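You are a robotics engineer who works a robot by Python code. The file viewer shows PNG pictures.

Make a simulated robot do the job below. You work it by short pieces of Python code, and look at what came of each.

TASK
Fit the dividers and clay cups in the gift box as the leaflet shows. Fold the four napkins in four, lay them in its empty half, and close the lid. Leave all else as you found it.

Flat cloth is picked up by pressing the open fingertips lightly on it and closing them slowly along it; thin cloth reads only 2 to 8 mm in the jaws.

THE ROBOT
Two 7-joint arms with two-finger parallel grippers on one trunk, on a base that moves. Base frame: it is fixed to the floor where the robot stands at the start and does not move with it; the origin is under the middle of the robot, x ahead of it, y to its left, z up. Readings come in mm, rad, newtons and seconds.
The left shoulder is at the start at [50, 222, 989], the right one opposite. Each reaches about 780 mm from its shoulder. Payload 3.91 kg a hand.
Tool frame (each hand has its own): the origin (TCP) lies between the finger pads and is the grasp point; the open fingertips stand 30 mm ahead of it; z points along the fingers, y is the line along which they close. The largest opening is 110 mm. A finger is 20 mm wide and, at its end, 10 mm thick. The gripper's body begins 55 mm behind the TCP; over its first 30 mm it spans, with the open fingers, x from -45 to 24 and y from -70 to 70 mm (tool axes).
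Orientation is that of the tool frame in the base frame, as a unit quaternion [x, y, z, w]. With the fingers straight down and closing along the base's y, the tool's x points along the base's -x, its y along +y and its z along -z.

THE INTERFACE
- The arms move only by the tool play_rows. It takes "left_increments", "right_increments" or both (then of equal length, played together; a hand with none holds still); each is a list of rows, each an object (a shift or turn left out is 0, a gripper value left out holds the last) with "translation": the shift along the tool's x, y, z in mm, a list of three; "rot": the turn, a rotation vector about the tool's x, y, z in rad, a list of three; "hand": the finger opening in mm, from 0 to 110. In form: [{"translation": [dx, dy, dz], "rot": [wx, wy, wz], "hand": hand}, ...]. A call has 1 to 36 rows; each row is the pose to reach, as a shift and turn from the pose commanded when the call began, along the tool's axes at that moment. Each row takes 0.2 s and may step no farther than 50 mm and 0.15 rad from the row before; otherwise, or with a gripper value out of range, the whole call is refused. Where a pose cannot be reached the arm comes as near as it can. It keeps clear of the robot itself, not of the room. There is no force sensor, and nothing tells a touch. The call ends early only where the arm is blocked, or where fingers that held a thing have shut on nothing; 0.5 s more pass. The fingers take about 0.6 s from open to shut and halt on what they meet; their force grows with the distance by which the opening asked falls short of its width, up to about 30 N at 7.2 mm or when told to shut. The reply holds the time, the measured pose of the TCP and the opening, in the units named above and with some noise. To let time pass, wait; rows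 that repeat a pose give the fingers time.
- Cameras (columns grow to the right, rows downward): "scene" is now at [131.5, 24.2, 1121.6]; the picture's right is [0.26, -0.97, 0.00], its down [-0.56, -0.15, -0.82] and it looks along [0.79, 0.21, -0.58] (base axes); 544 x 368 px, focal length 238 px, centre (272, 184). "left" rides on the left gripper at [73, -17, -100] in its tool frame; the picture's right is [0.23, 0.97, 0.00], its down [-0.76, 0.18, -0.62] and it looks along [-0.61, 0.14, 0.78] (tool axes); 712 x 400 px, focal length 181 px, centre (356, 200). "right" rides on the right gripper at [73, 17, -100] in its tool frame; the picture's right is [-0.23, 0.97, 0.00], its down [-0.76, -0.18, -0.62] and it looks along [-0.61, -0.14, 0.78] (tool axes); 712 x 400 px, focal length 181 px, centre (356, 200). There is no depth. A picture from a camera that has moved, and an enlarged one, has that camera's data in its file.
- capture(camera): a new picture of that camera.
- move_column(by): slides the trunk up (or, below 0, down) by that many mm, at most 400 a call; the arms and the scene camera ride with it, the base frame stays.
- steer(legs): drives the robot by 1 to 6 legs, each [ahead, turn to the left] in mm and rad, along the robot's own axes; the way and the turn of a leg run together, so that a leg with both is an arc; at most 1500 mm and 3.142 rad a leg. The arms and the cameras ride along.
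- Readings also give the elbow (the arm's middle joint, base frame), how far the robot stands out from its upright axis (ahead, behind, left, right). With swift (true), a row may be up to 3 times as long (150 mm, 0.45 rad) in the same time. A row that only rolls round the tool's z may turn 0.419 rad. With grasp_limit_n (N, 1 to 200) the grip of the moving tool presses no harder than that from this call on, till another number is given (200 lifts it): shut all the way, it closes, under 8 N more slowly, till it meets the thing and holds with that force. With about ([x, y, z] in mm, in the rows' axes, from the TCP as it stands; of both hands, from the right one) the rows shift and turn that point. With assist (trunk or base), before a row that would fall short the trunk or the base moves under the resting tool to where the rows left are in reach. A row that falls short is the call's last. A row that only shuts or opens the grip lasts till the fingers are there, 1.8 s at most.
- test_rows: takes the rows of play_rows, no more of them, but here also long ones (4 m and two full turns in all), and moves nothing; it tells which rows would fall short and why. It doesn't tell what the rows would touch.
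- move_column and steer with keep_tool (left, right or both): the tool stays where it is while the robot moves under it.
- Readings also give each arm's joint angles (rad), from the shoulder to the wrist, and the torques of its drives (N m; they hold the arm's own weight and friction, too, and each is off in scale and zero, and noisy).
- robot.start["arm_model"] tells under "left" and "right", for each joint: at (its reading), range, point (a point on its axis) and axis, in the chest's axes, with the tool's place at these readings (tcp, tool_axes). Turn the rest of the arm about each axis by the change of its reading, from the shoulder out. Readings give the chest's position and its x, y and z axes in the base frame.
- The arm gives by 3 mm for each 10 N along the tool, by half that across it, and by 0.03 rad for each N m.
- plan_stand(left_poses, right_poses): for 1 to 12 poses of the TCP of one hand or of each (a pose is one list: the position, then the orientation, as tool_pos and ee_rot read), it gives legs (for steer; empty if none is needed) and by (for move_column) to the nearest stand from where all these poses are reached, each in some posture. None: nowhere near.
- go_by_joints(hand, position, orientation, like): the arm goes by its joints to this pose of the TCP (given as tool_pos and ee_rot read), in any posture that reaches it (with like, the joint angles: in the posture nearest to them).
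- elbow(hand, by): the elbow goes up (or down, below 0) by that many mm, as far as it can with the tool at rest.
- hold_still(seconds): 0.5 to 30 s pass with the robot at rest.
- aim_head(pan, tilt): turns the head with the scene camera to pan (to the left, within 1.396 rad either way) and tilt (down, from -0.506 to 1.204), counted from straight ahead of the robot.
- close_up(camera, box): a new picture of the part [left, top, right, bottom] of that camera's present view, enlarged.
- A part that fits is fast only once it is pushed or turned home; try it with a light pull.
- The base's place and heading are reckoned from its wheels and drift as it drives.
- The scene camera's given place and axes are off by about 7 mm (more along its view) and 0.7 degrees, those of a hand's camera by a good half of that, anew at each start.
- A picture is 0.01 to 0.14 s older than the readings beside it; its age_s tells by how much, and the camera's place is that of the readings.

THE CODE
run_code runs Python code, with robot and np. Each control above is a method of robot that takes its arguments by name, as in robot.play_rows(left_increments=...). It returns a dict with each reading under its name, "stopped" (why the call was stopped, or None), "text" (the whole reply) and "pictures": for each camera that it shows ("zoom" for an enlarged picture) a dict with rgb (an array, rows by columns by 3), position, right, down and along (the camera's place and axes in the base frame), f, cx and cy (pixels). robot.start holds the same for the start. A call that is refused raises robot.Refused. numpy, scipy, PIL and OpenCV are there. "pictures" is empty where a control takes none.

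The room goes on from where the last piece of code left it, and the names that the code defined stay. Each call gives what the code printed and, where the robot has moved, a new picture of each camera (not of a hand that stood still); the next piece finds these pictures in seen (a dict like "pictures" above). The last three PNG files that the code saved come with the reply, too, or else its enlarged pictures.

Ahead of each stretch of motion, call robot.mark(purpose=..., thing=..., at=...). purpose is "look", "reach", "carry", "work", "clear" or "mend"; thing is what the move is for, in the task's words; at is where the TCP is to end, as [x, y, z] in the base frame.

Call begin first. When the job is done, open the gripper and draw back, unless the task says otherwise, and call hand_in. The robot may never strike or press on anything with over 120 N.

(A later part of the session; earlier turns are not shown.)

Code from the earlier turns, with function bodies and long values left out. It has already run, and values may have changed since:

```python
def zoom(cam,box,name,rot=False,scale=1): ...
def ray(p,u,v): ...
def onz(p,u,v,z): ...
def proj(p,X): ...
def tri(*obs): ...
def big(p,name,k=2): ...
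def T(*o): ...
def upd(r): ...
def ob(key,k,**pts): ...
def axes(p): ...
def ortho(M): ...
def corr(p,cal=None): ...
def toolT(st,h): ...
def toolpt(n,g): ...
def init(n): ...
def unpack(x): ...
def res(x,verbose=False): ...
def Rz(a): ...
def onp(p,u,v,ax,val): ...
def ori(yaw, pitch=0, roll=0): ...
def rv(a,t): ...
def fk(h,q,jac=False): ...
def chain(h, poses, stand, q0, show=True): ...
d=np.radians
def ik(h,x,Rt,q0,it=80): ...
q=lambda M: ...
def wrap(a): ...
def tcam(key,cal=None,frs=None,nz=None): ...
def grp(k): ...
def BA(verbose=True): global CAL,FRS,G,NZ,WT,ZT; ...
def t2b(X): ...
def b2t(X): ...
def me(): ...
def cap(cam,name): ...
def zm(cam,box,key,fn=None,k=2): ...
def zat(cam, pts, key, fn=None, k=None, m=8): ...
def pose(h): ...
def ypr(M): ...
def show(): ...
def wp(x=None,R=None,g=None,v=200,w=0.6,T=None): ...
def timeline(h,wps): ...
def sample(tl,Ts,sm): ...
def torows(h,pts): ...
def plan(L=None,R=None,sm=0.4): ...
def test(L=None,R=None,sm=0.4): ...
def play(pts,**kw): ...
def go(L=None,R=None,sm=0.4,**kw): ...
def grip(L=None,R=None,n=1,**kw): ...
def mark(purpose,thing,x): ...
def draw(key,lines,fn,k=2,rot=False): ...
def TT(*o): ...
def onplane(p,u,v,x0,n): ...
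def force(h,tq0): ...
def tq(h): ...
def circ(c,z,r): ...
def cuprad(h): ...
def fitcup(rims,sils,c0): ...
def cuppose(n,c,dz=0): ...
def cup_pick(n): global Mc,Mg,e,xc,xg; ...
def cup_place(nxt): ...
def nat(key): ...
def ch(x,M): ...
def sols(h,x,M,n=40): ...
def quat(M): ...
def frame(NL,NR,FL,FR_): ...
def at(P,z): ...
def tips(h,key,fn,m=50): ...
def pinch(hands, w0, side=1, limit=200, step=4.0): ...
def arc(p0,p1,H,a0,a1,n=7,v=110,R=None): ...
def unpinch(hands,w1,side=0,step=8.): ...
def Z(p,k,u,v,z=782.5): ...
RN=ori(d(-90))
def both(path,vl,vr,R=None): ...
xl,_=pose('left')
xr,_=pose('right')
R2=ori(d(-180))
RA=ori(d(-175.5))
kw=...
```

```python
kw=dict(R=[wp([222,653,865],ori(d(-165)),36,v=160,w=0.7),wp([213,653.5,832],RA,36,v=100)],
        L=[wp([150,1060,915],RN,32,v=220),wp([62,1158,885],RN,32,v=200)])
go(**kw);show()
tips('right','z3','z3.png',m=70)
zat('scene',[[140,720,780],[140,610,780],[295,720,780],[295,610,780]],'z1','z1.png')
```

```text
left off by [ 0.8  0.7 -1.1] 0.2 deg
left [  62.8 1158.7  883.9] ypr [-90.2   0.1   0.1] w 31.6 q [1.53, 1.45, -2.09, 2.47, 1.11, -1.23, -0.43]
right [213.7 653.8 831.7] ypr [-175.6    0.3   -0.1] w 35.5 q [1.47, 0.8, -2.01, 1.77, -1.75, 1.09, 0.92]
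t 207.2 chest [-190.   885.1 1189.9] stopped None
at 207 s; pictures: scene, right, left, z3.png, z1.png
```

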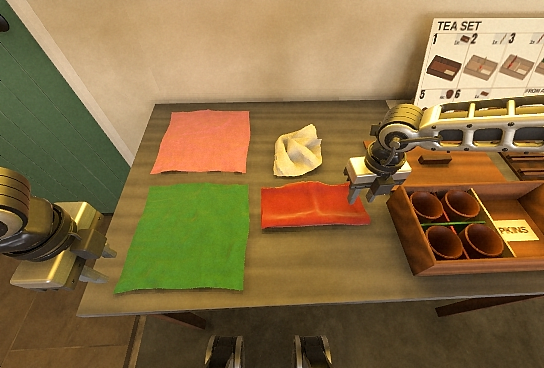

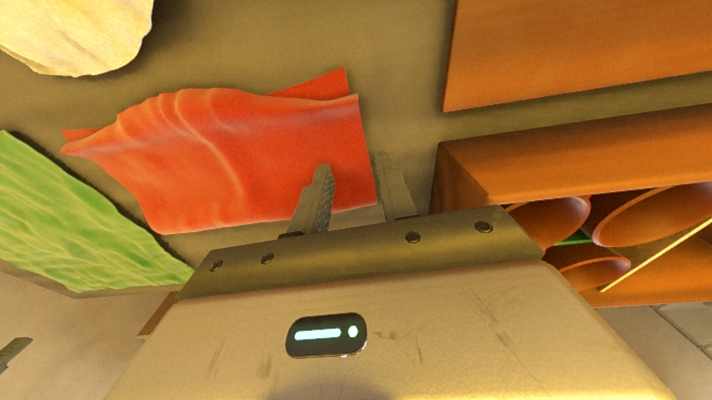

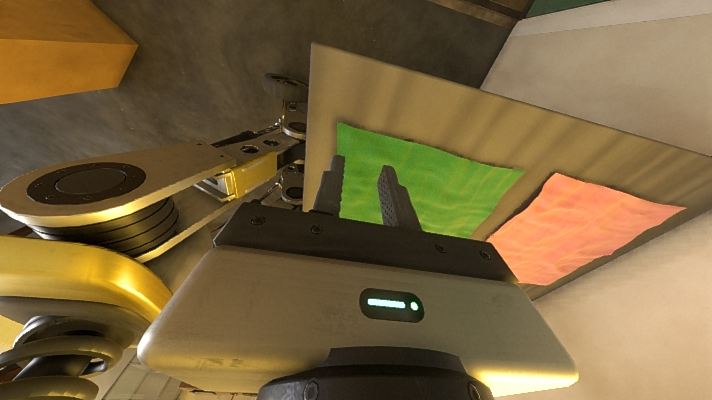

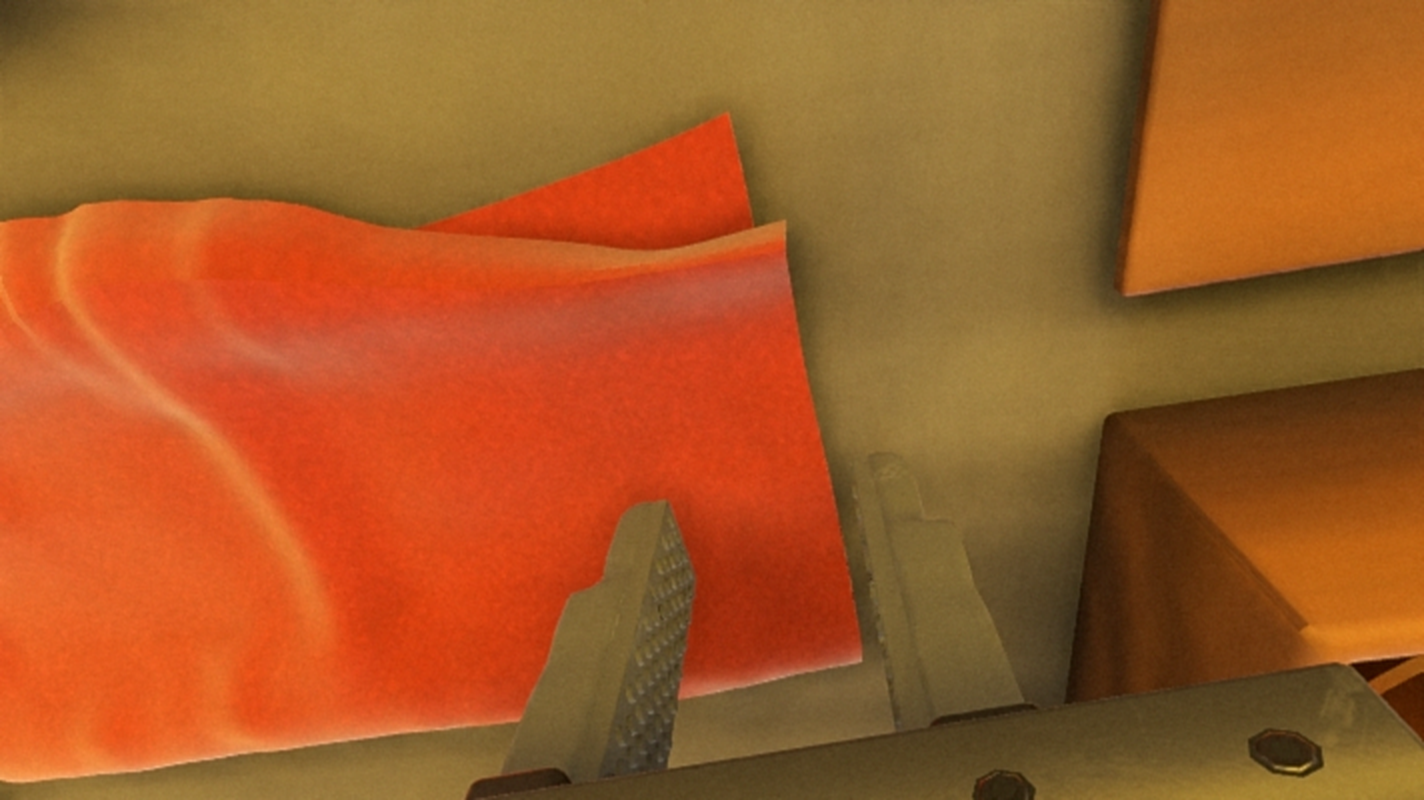

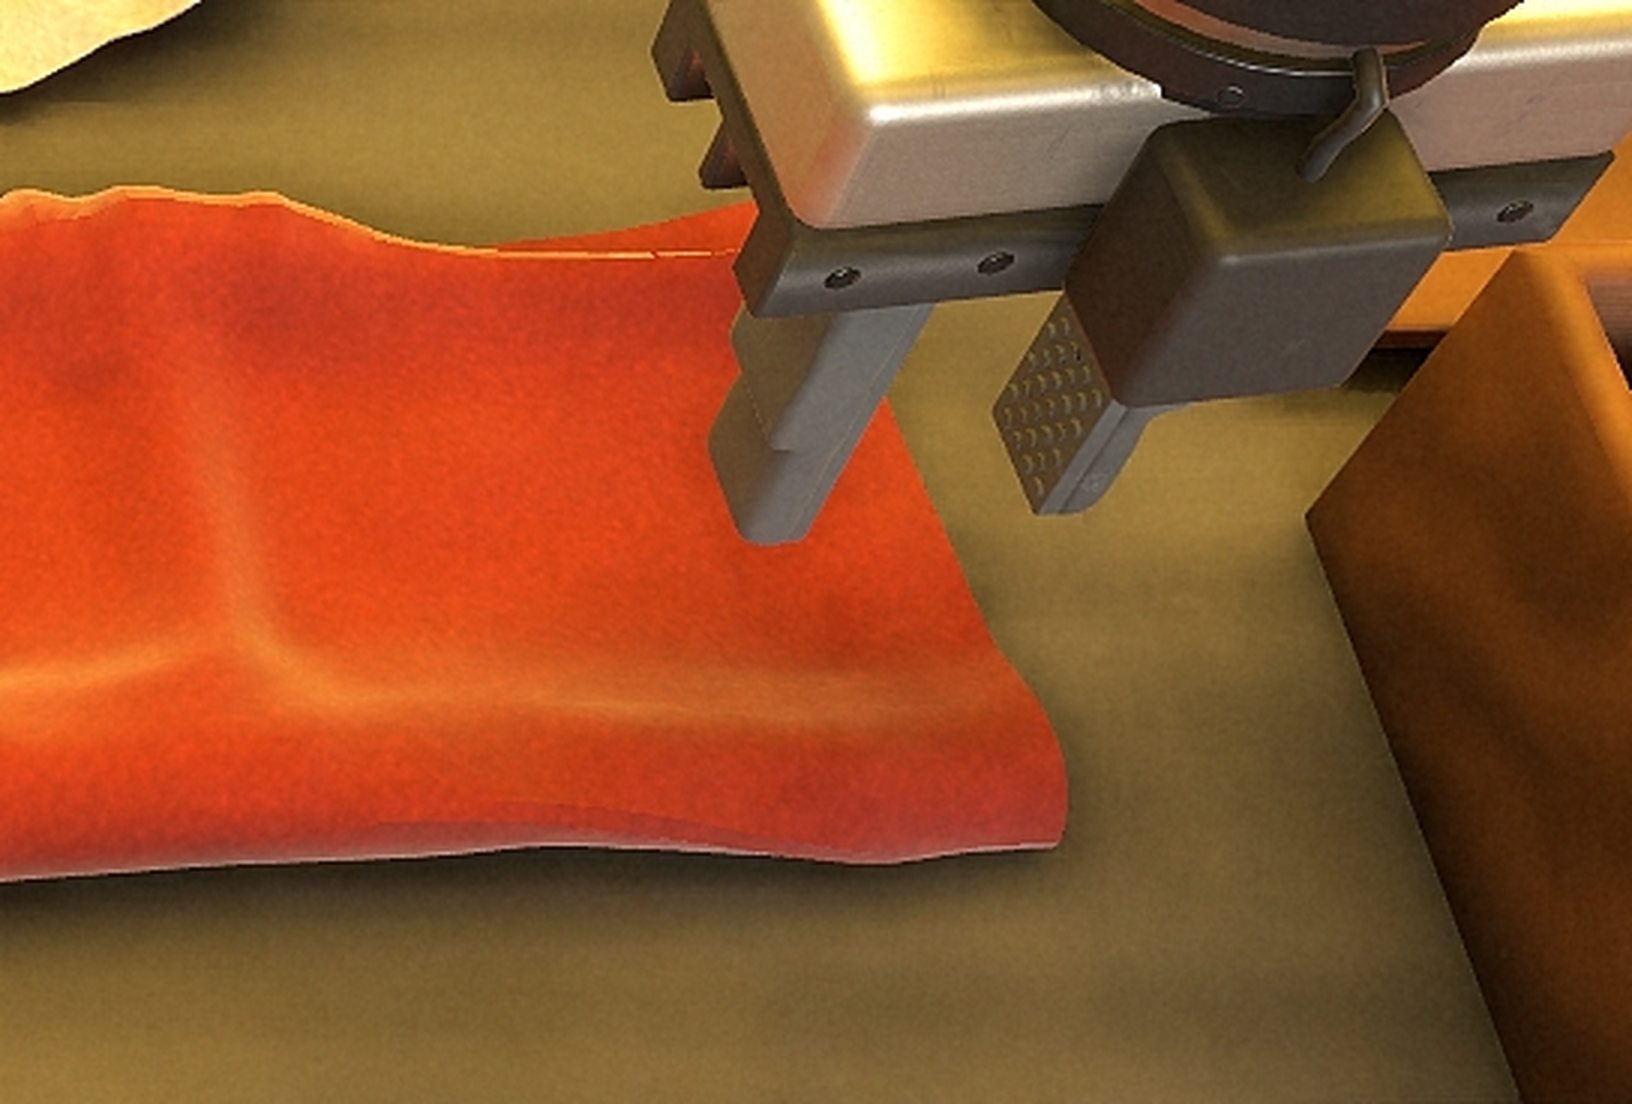

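```python
tq0=tq('right')
go(R=[wp([213,653.5,808.8],RA,36,v=50)]);print(force('right',tq0));show()
pinch(['right'],36,side=-1)
tips('right','z2','z2.png',m=70)
x,M=pose('right');print(x)
mark('work','orange napkin, second fold',[213,858,820])
go(R=[wp([x[0],x[1]+6,838],RA,v=70)]);show()
tips('right','z3','z3.png',m=70)
zat('scene',[[140,760,780],[140,610,780],[295,760,780],[295,610,780]],'z1','z1.png')
```

```text
right off by [0.  0.3 2.8] 0.3 deg
[ 0.5  0.2 -6.4]
left [  62.9 1158.7  884. ] ypr [-90.2   0.1   0.1] w 31.6 q [1.53, 1.45, -2.09, 2.47, 1.11, -1.23, -0.43]
right [213.  653.8 811.6] ypr [-175.5   -0.2   -0.2] w 35.5 q [1.42, 0.78, -2.02, 1.74, -1.79, 1.05, 0.92]
t 208.7 chest [-190.6  885.2 1190. ] stopped None
width 31.6 2.0 None
[212.7 669.7 811.6]
right off by [-1.1 -0.4 -2.9] 0.1 deg
left [  63.5 1158.6  884.4] ypr [-90.2   0.1   0.1] w 31.6 q [1.53, 1.45, -2.09, 2.47, 1.12, -1.24, -0.44]
right [211.6 675.3 835.1] ypr [-175.6   -0.     0. ] w 2.0 q [1.49, 0.75, -2.02, 1.8, -1.76, 1.1, 0.99]
t 212.2 chest [-190.   885.1 1187.5] stopped None
at 212 s; pictures: scene, right, z2.png, z3.png, z1.png
```

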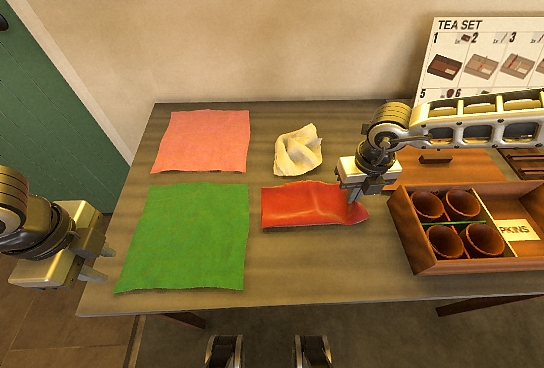

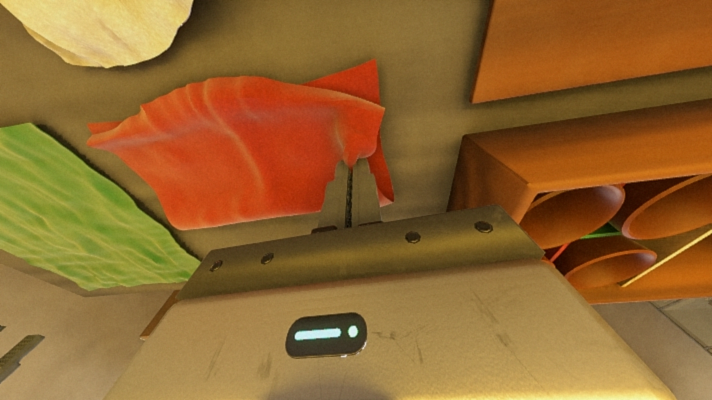

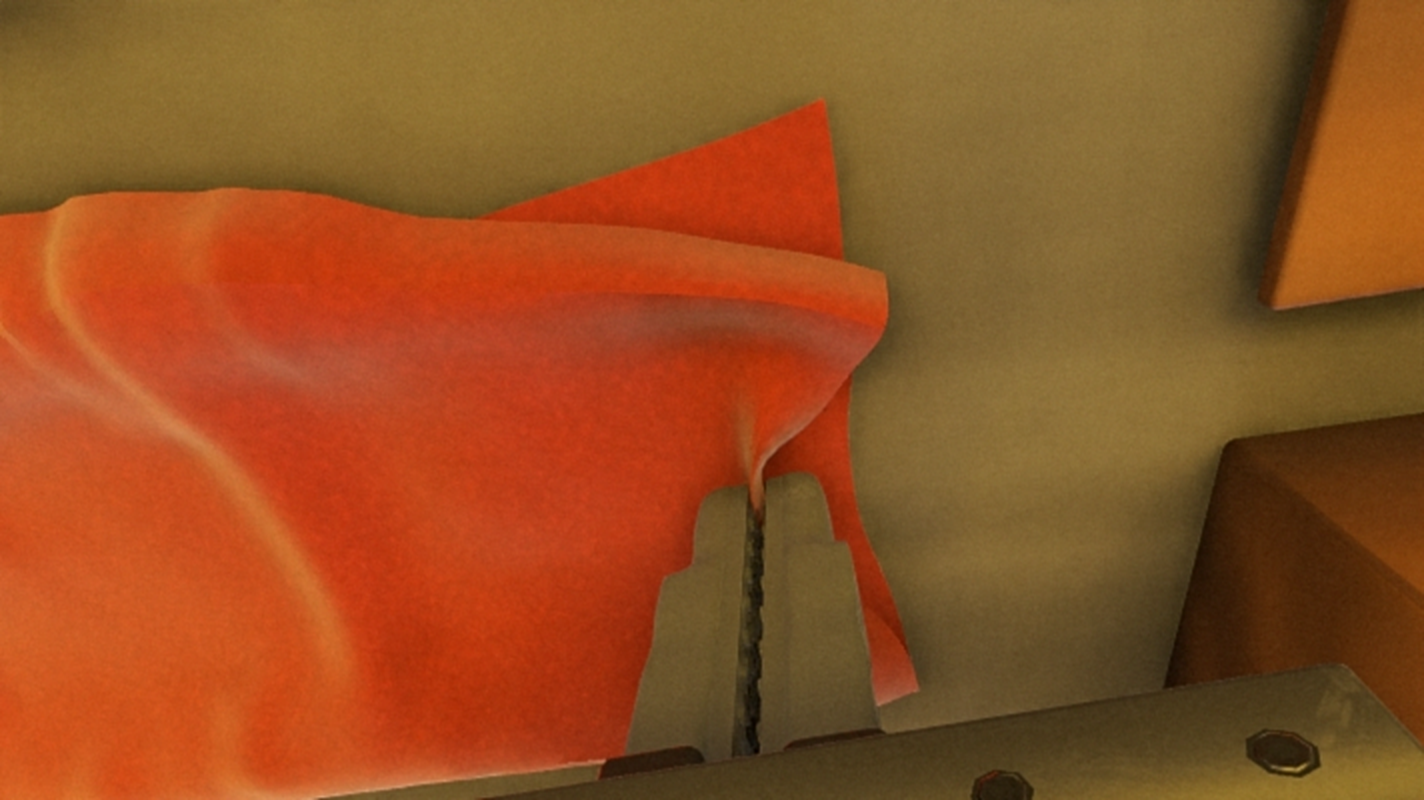

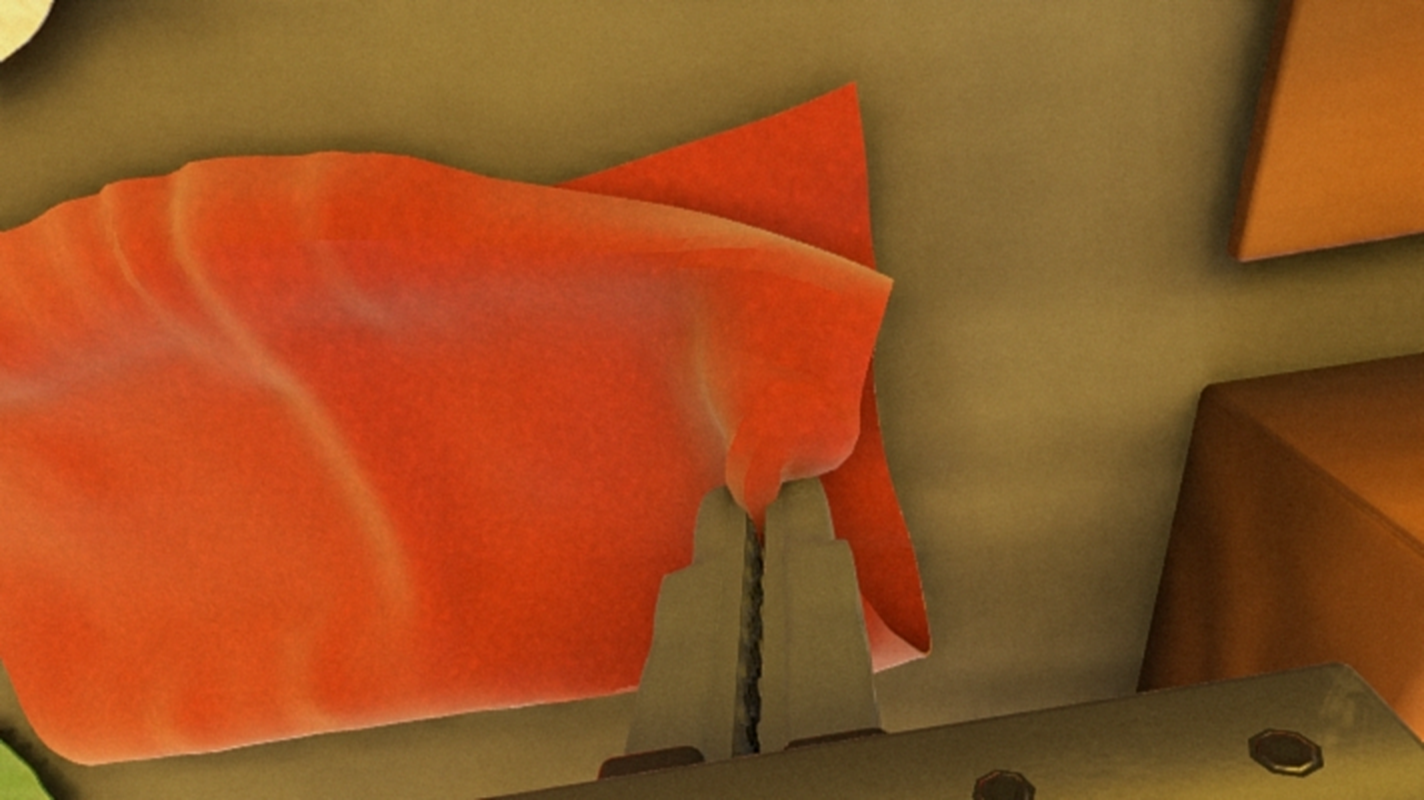

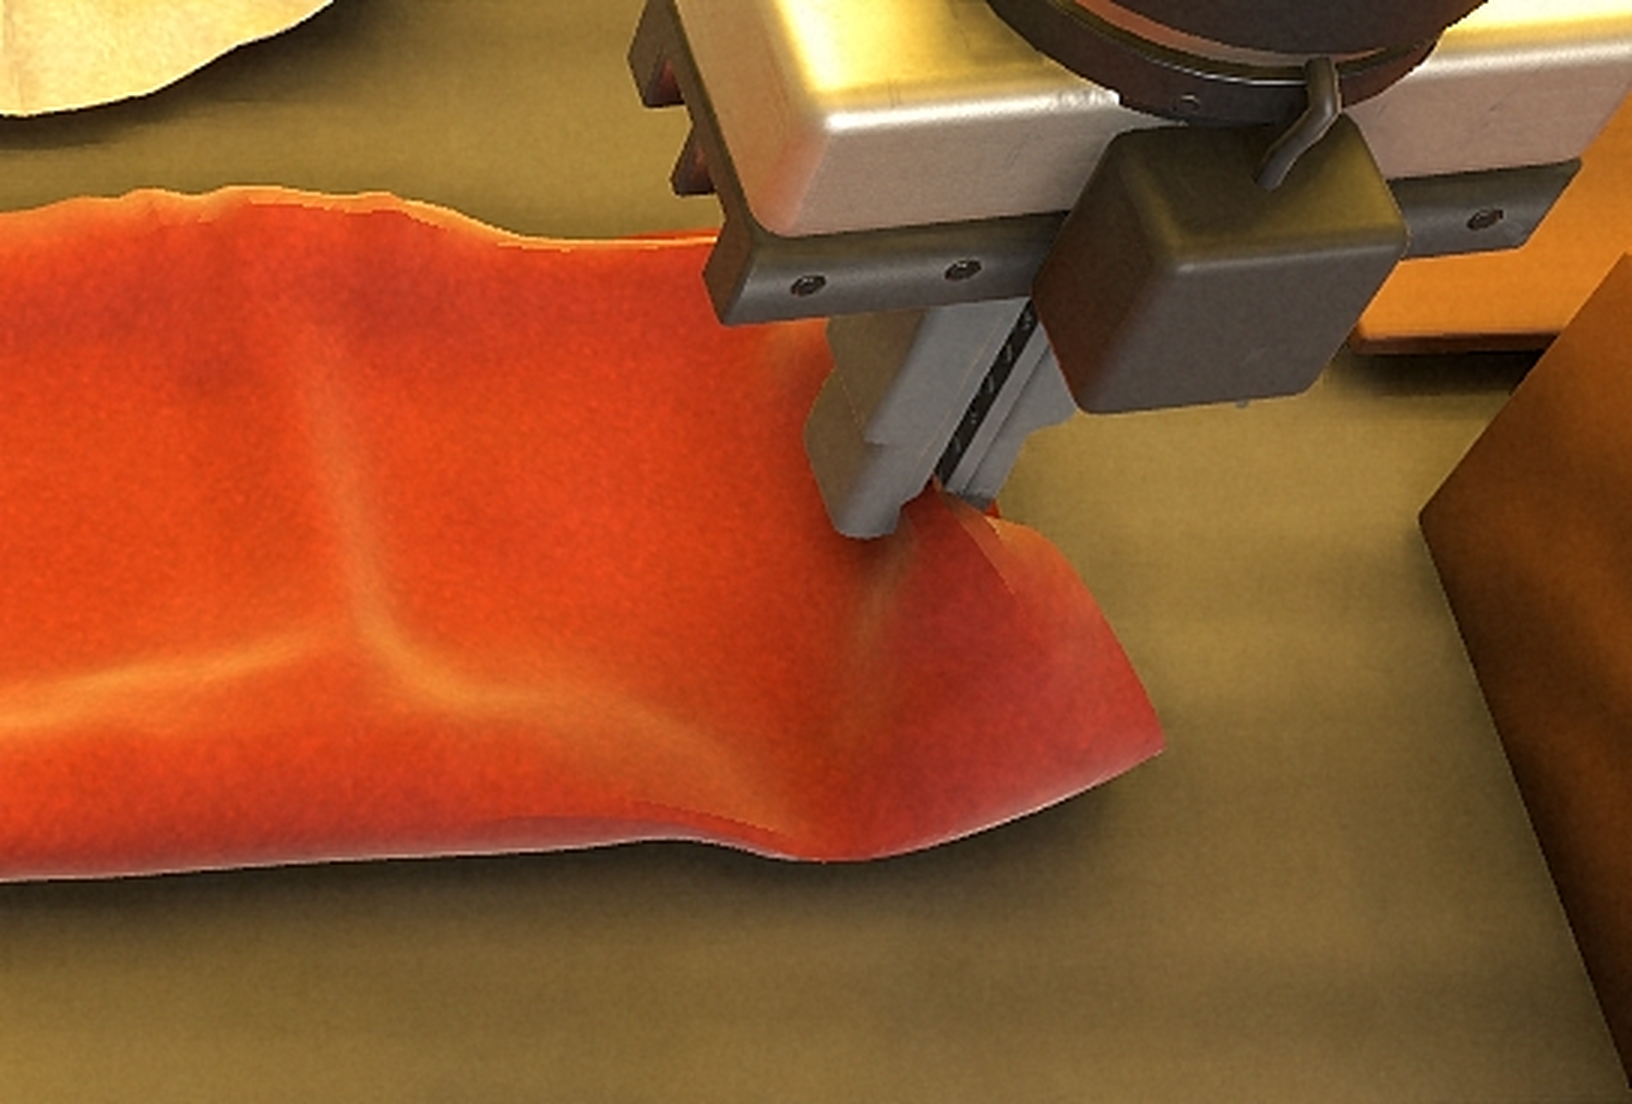

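```python
print([Z(tcam('z3'),2,*p_,781.5) for p_ in [(855,82),(875,400),(905,520)]])
mark('mend','orange napkin, right end',[213,664,818])
go(R=[wp([213,680,818],RA,v=60)])
unpinch(['right'],34,side=1);show()
tips('right','z3','z3.png',m=70)
zat('scene',[[140,760,780],[140,610,780],[295,760,780],[295,610,780]],'z1','z1.png')
```

```text
[array([278.4, 651.7, 781.5]), array([223.9, 651.9, 781.5]), array([193.7, 646.7, 781.5])]
width 31.6 33.9 None
left [  63.2 1158.7  884.5] ypr [-90.2   0.1   0.1] w 31.6 q [1.53, 1.46, -2.09, 2.47, 1.12, -1.24, -0.44]
right [214.2 664.2 817.5] ypr [-175.6    0.1   -0.1] w 33.9 q [1.45, 0.75, -2.02, 1.75, -1.78, 1.06, 0.95]
t 214.7 chest [-190.1  885.  1187.5] stopped None
at 215 s; pictures: scene, right, z3.png, z1.png
```

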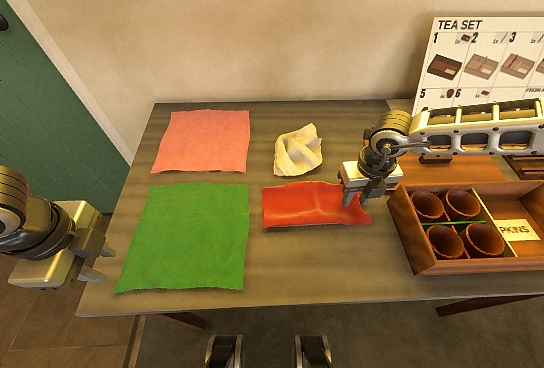

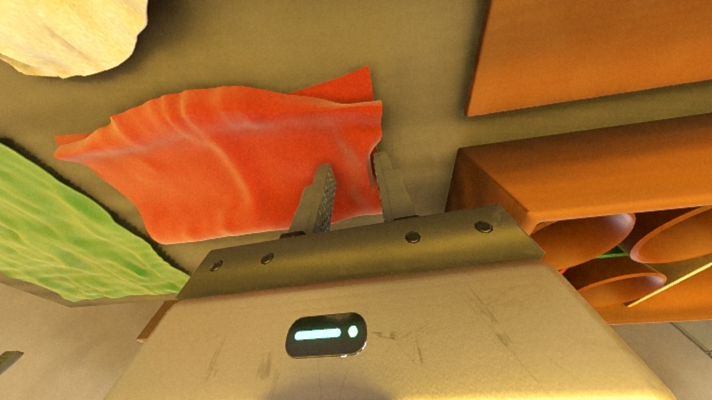

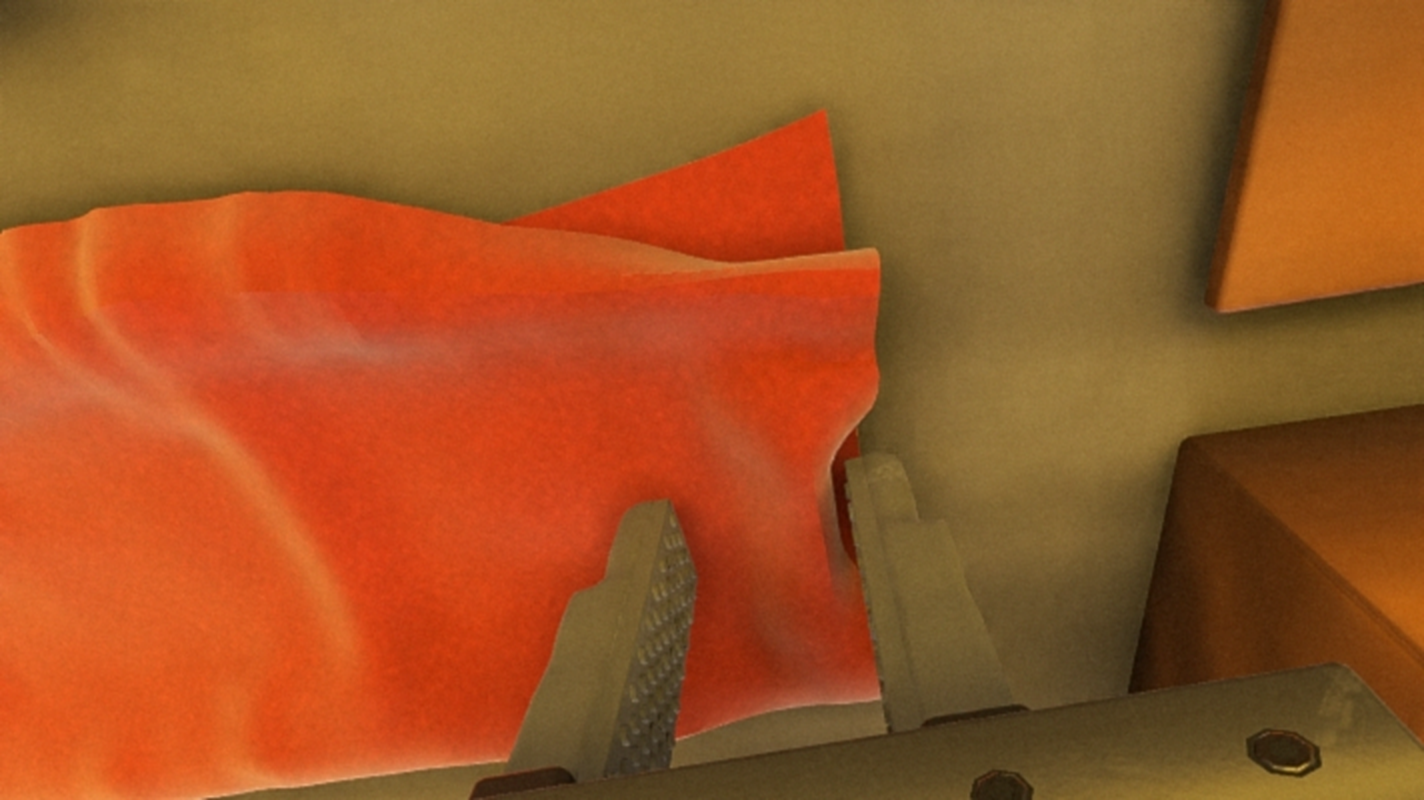

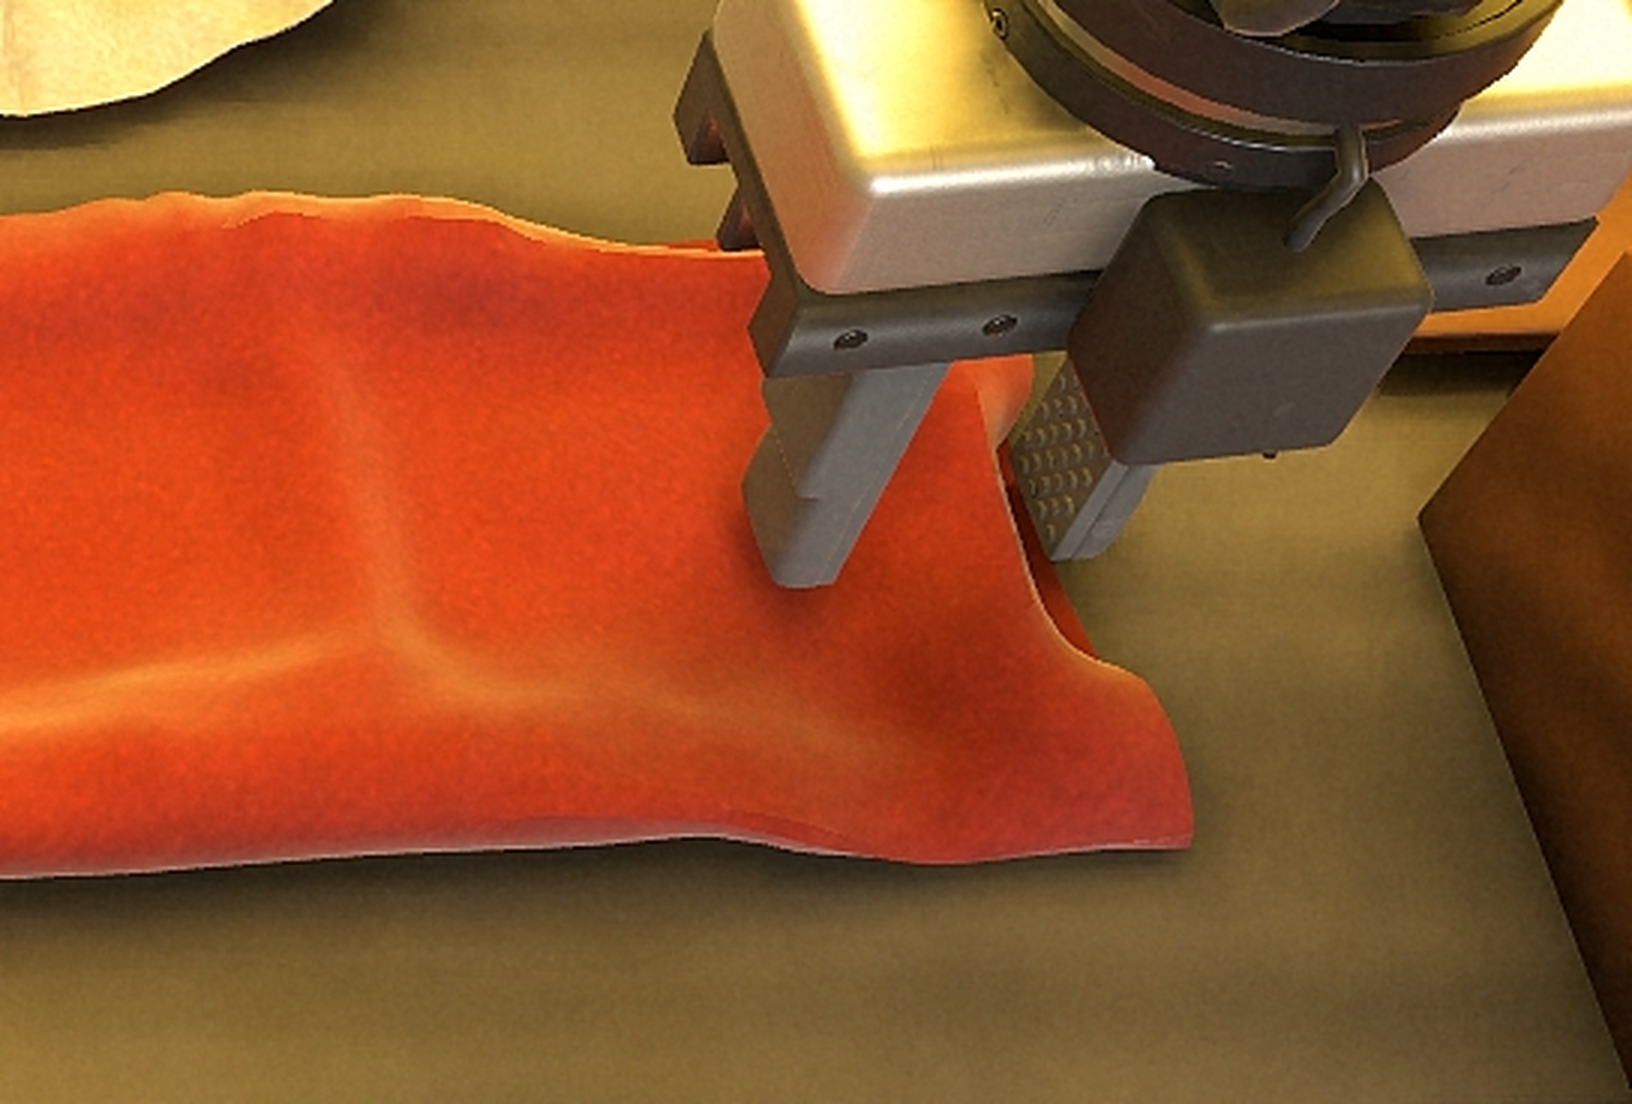

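```python
RA2=ori(d(-175.5),0,d(-0.6))
tq0=tq('right')
go(R=[wp([213,671,815.5],RA2,v=40),wp([213,672,807],RA2,v=40)]);print(force('right',tq0));show()
tips('right','z2','z2.png',m=40)
pinch(['right'],34,side=-1);show()
tips('right','z3','z3.png',m=70)
zat('scene',[[140,760,780],[140,610,780],[295,760,780],[295,610,780]],'z1','z1.png')
```

```text
right off by [ 0.8 -0.6  4.8] 0.5 deg
[-1.3  2.5 -8.8]
left [  62.8 1158.8  884.5] ypr [-90.2   0.1   0.2] w 31.6 q [1.53, 1.46, -2.09, 2.47, 1.12, -1.24, -0.44]
right [213.8 671.4 811.8] ypr [-175.6   -0.2   -0.1] w 33.9 q [1.43, 0.73, -2.02, 1.74, -1.79, 1.05, 0.97]
t 215.8 chest [-190.7  885.2 1187.7] stopped None
width 31.6 4.3 None
left [  62.9 1158.8  884.5] ypr [-90.2   0.1   0.1] w 31.6 q [1.53, 1.46, -2.09, 2.47, 1.12, -1.24, -0.44]
right [213.2 686.5 811.8] ypr [-175.3   -0.2   -0.1] w 4.3 q [1.42, 0.7, -2.01, 1.74, -1.8, 1.07, 1.0]
t 222.4 chest [-190.5  885.1 1187.5] stopped None
at 222 s; pictures: scene, right, z2.png, z3.png, z1.png
```

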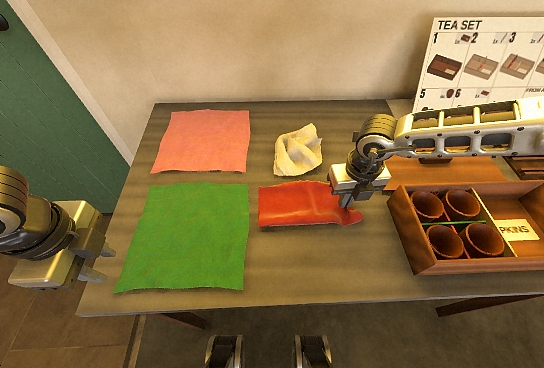

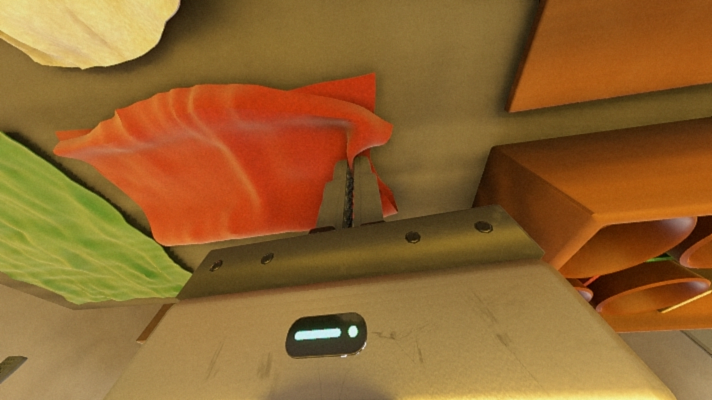

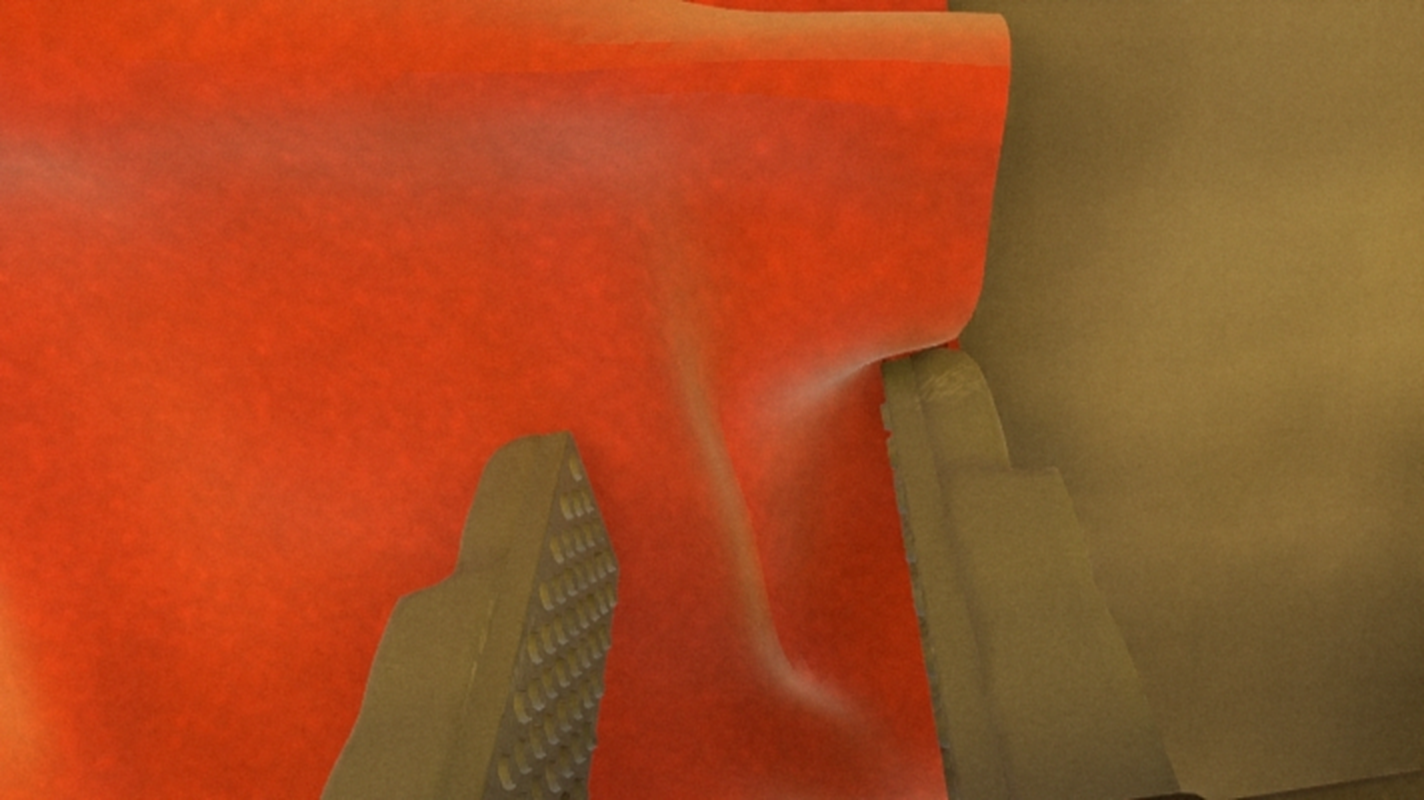

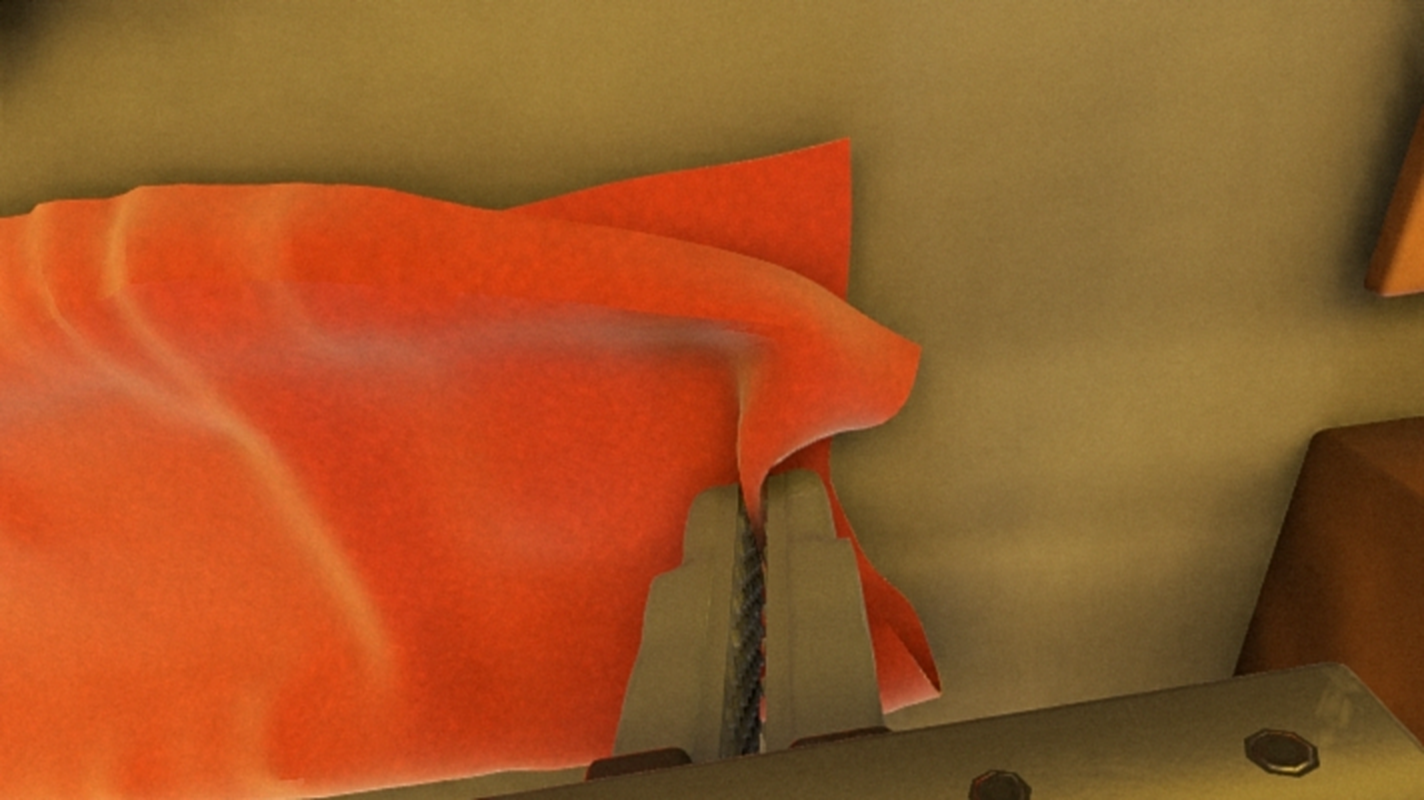

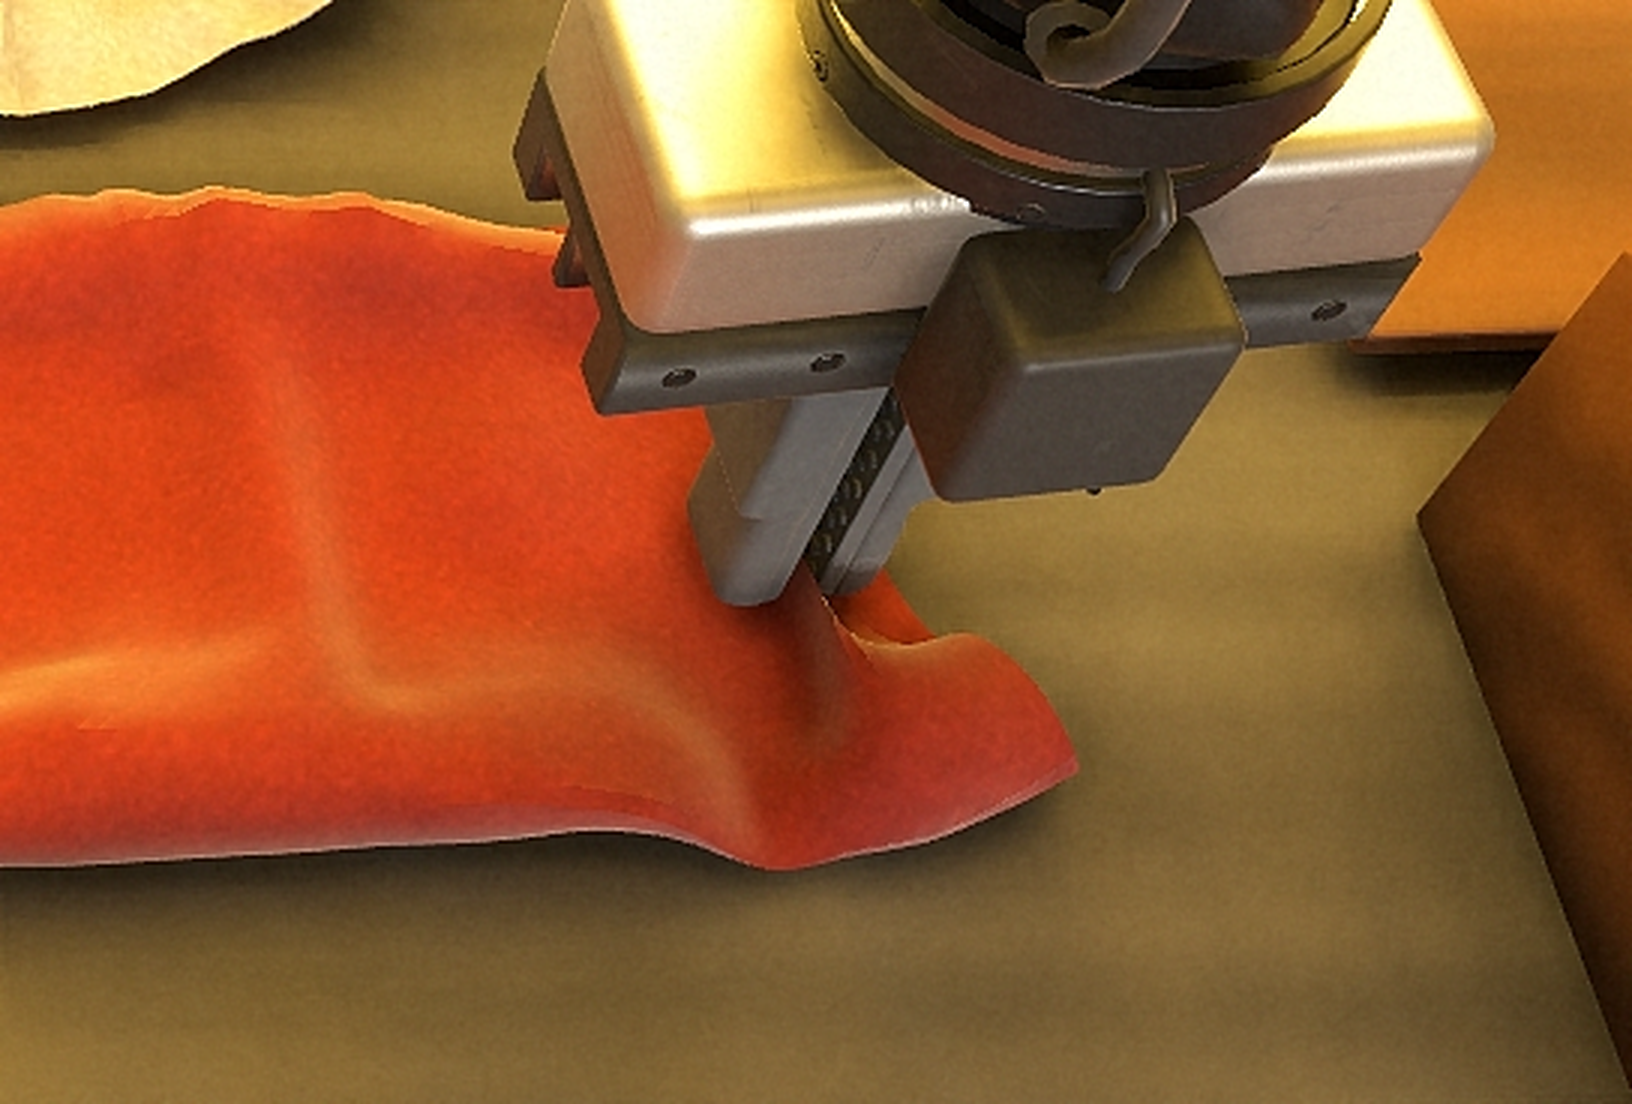

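```python
x,M=pose('right')
mark('work','orange napkin, second fold',[213,858,820])
go(R=[wp([x[0],x[1]+6,842],RA,v=70)]);show()
tips('right','z3','z3.png',m=70)
zat('scene',[[140,900,780],[140,630,780],[295,900,780],[295,630,780]],'z1','z1.png')
```

```text
right off by [-1.2 -0.3 -3.9] 0.5 deg
left [  63.2 1158.7  884.6] ypr [-90.2   0.1   0.1] w 31.6 q [1.54, 1.46, -2.09, 2.47, 1.12, -1.24, -0.44]
right [212.  692.2 838.1] ypr [-175.8    0.3   -0.2] w 2.0 q [1.47, 0.71, -1.99, 1.79, -1.76, 1.12, 1.02]
t 223.9 chest [-190.1  885.  1187.5] stopped None
at 224 s; pictures: scene, right, z3.png, z1.png
```

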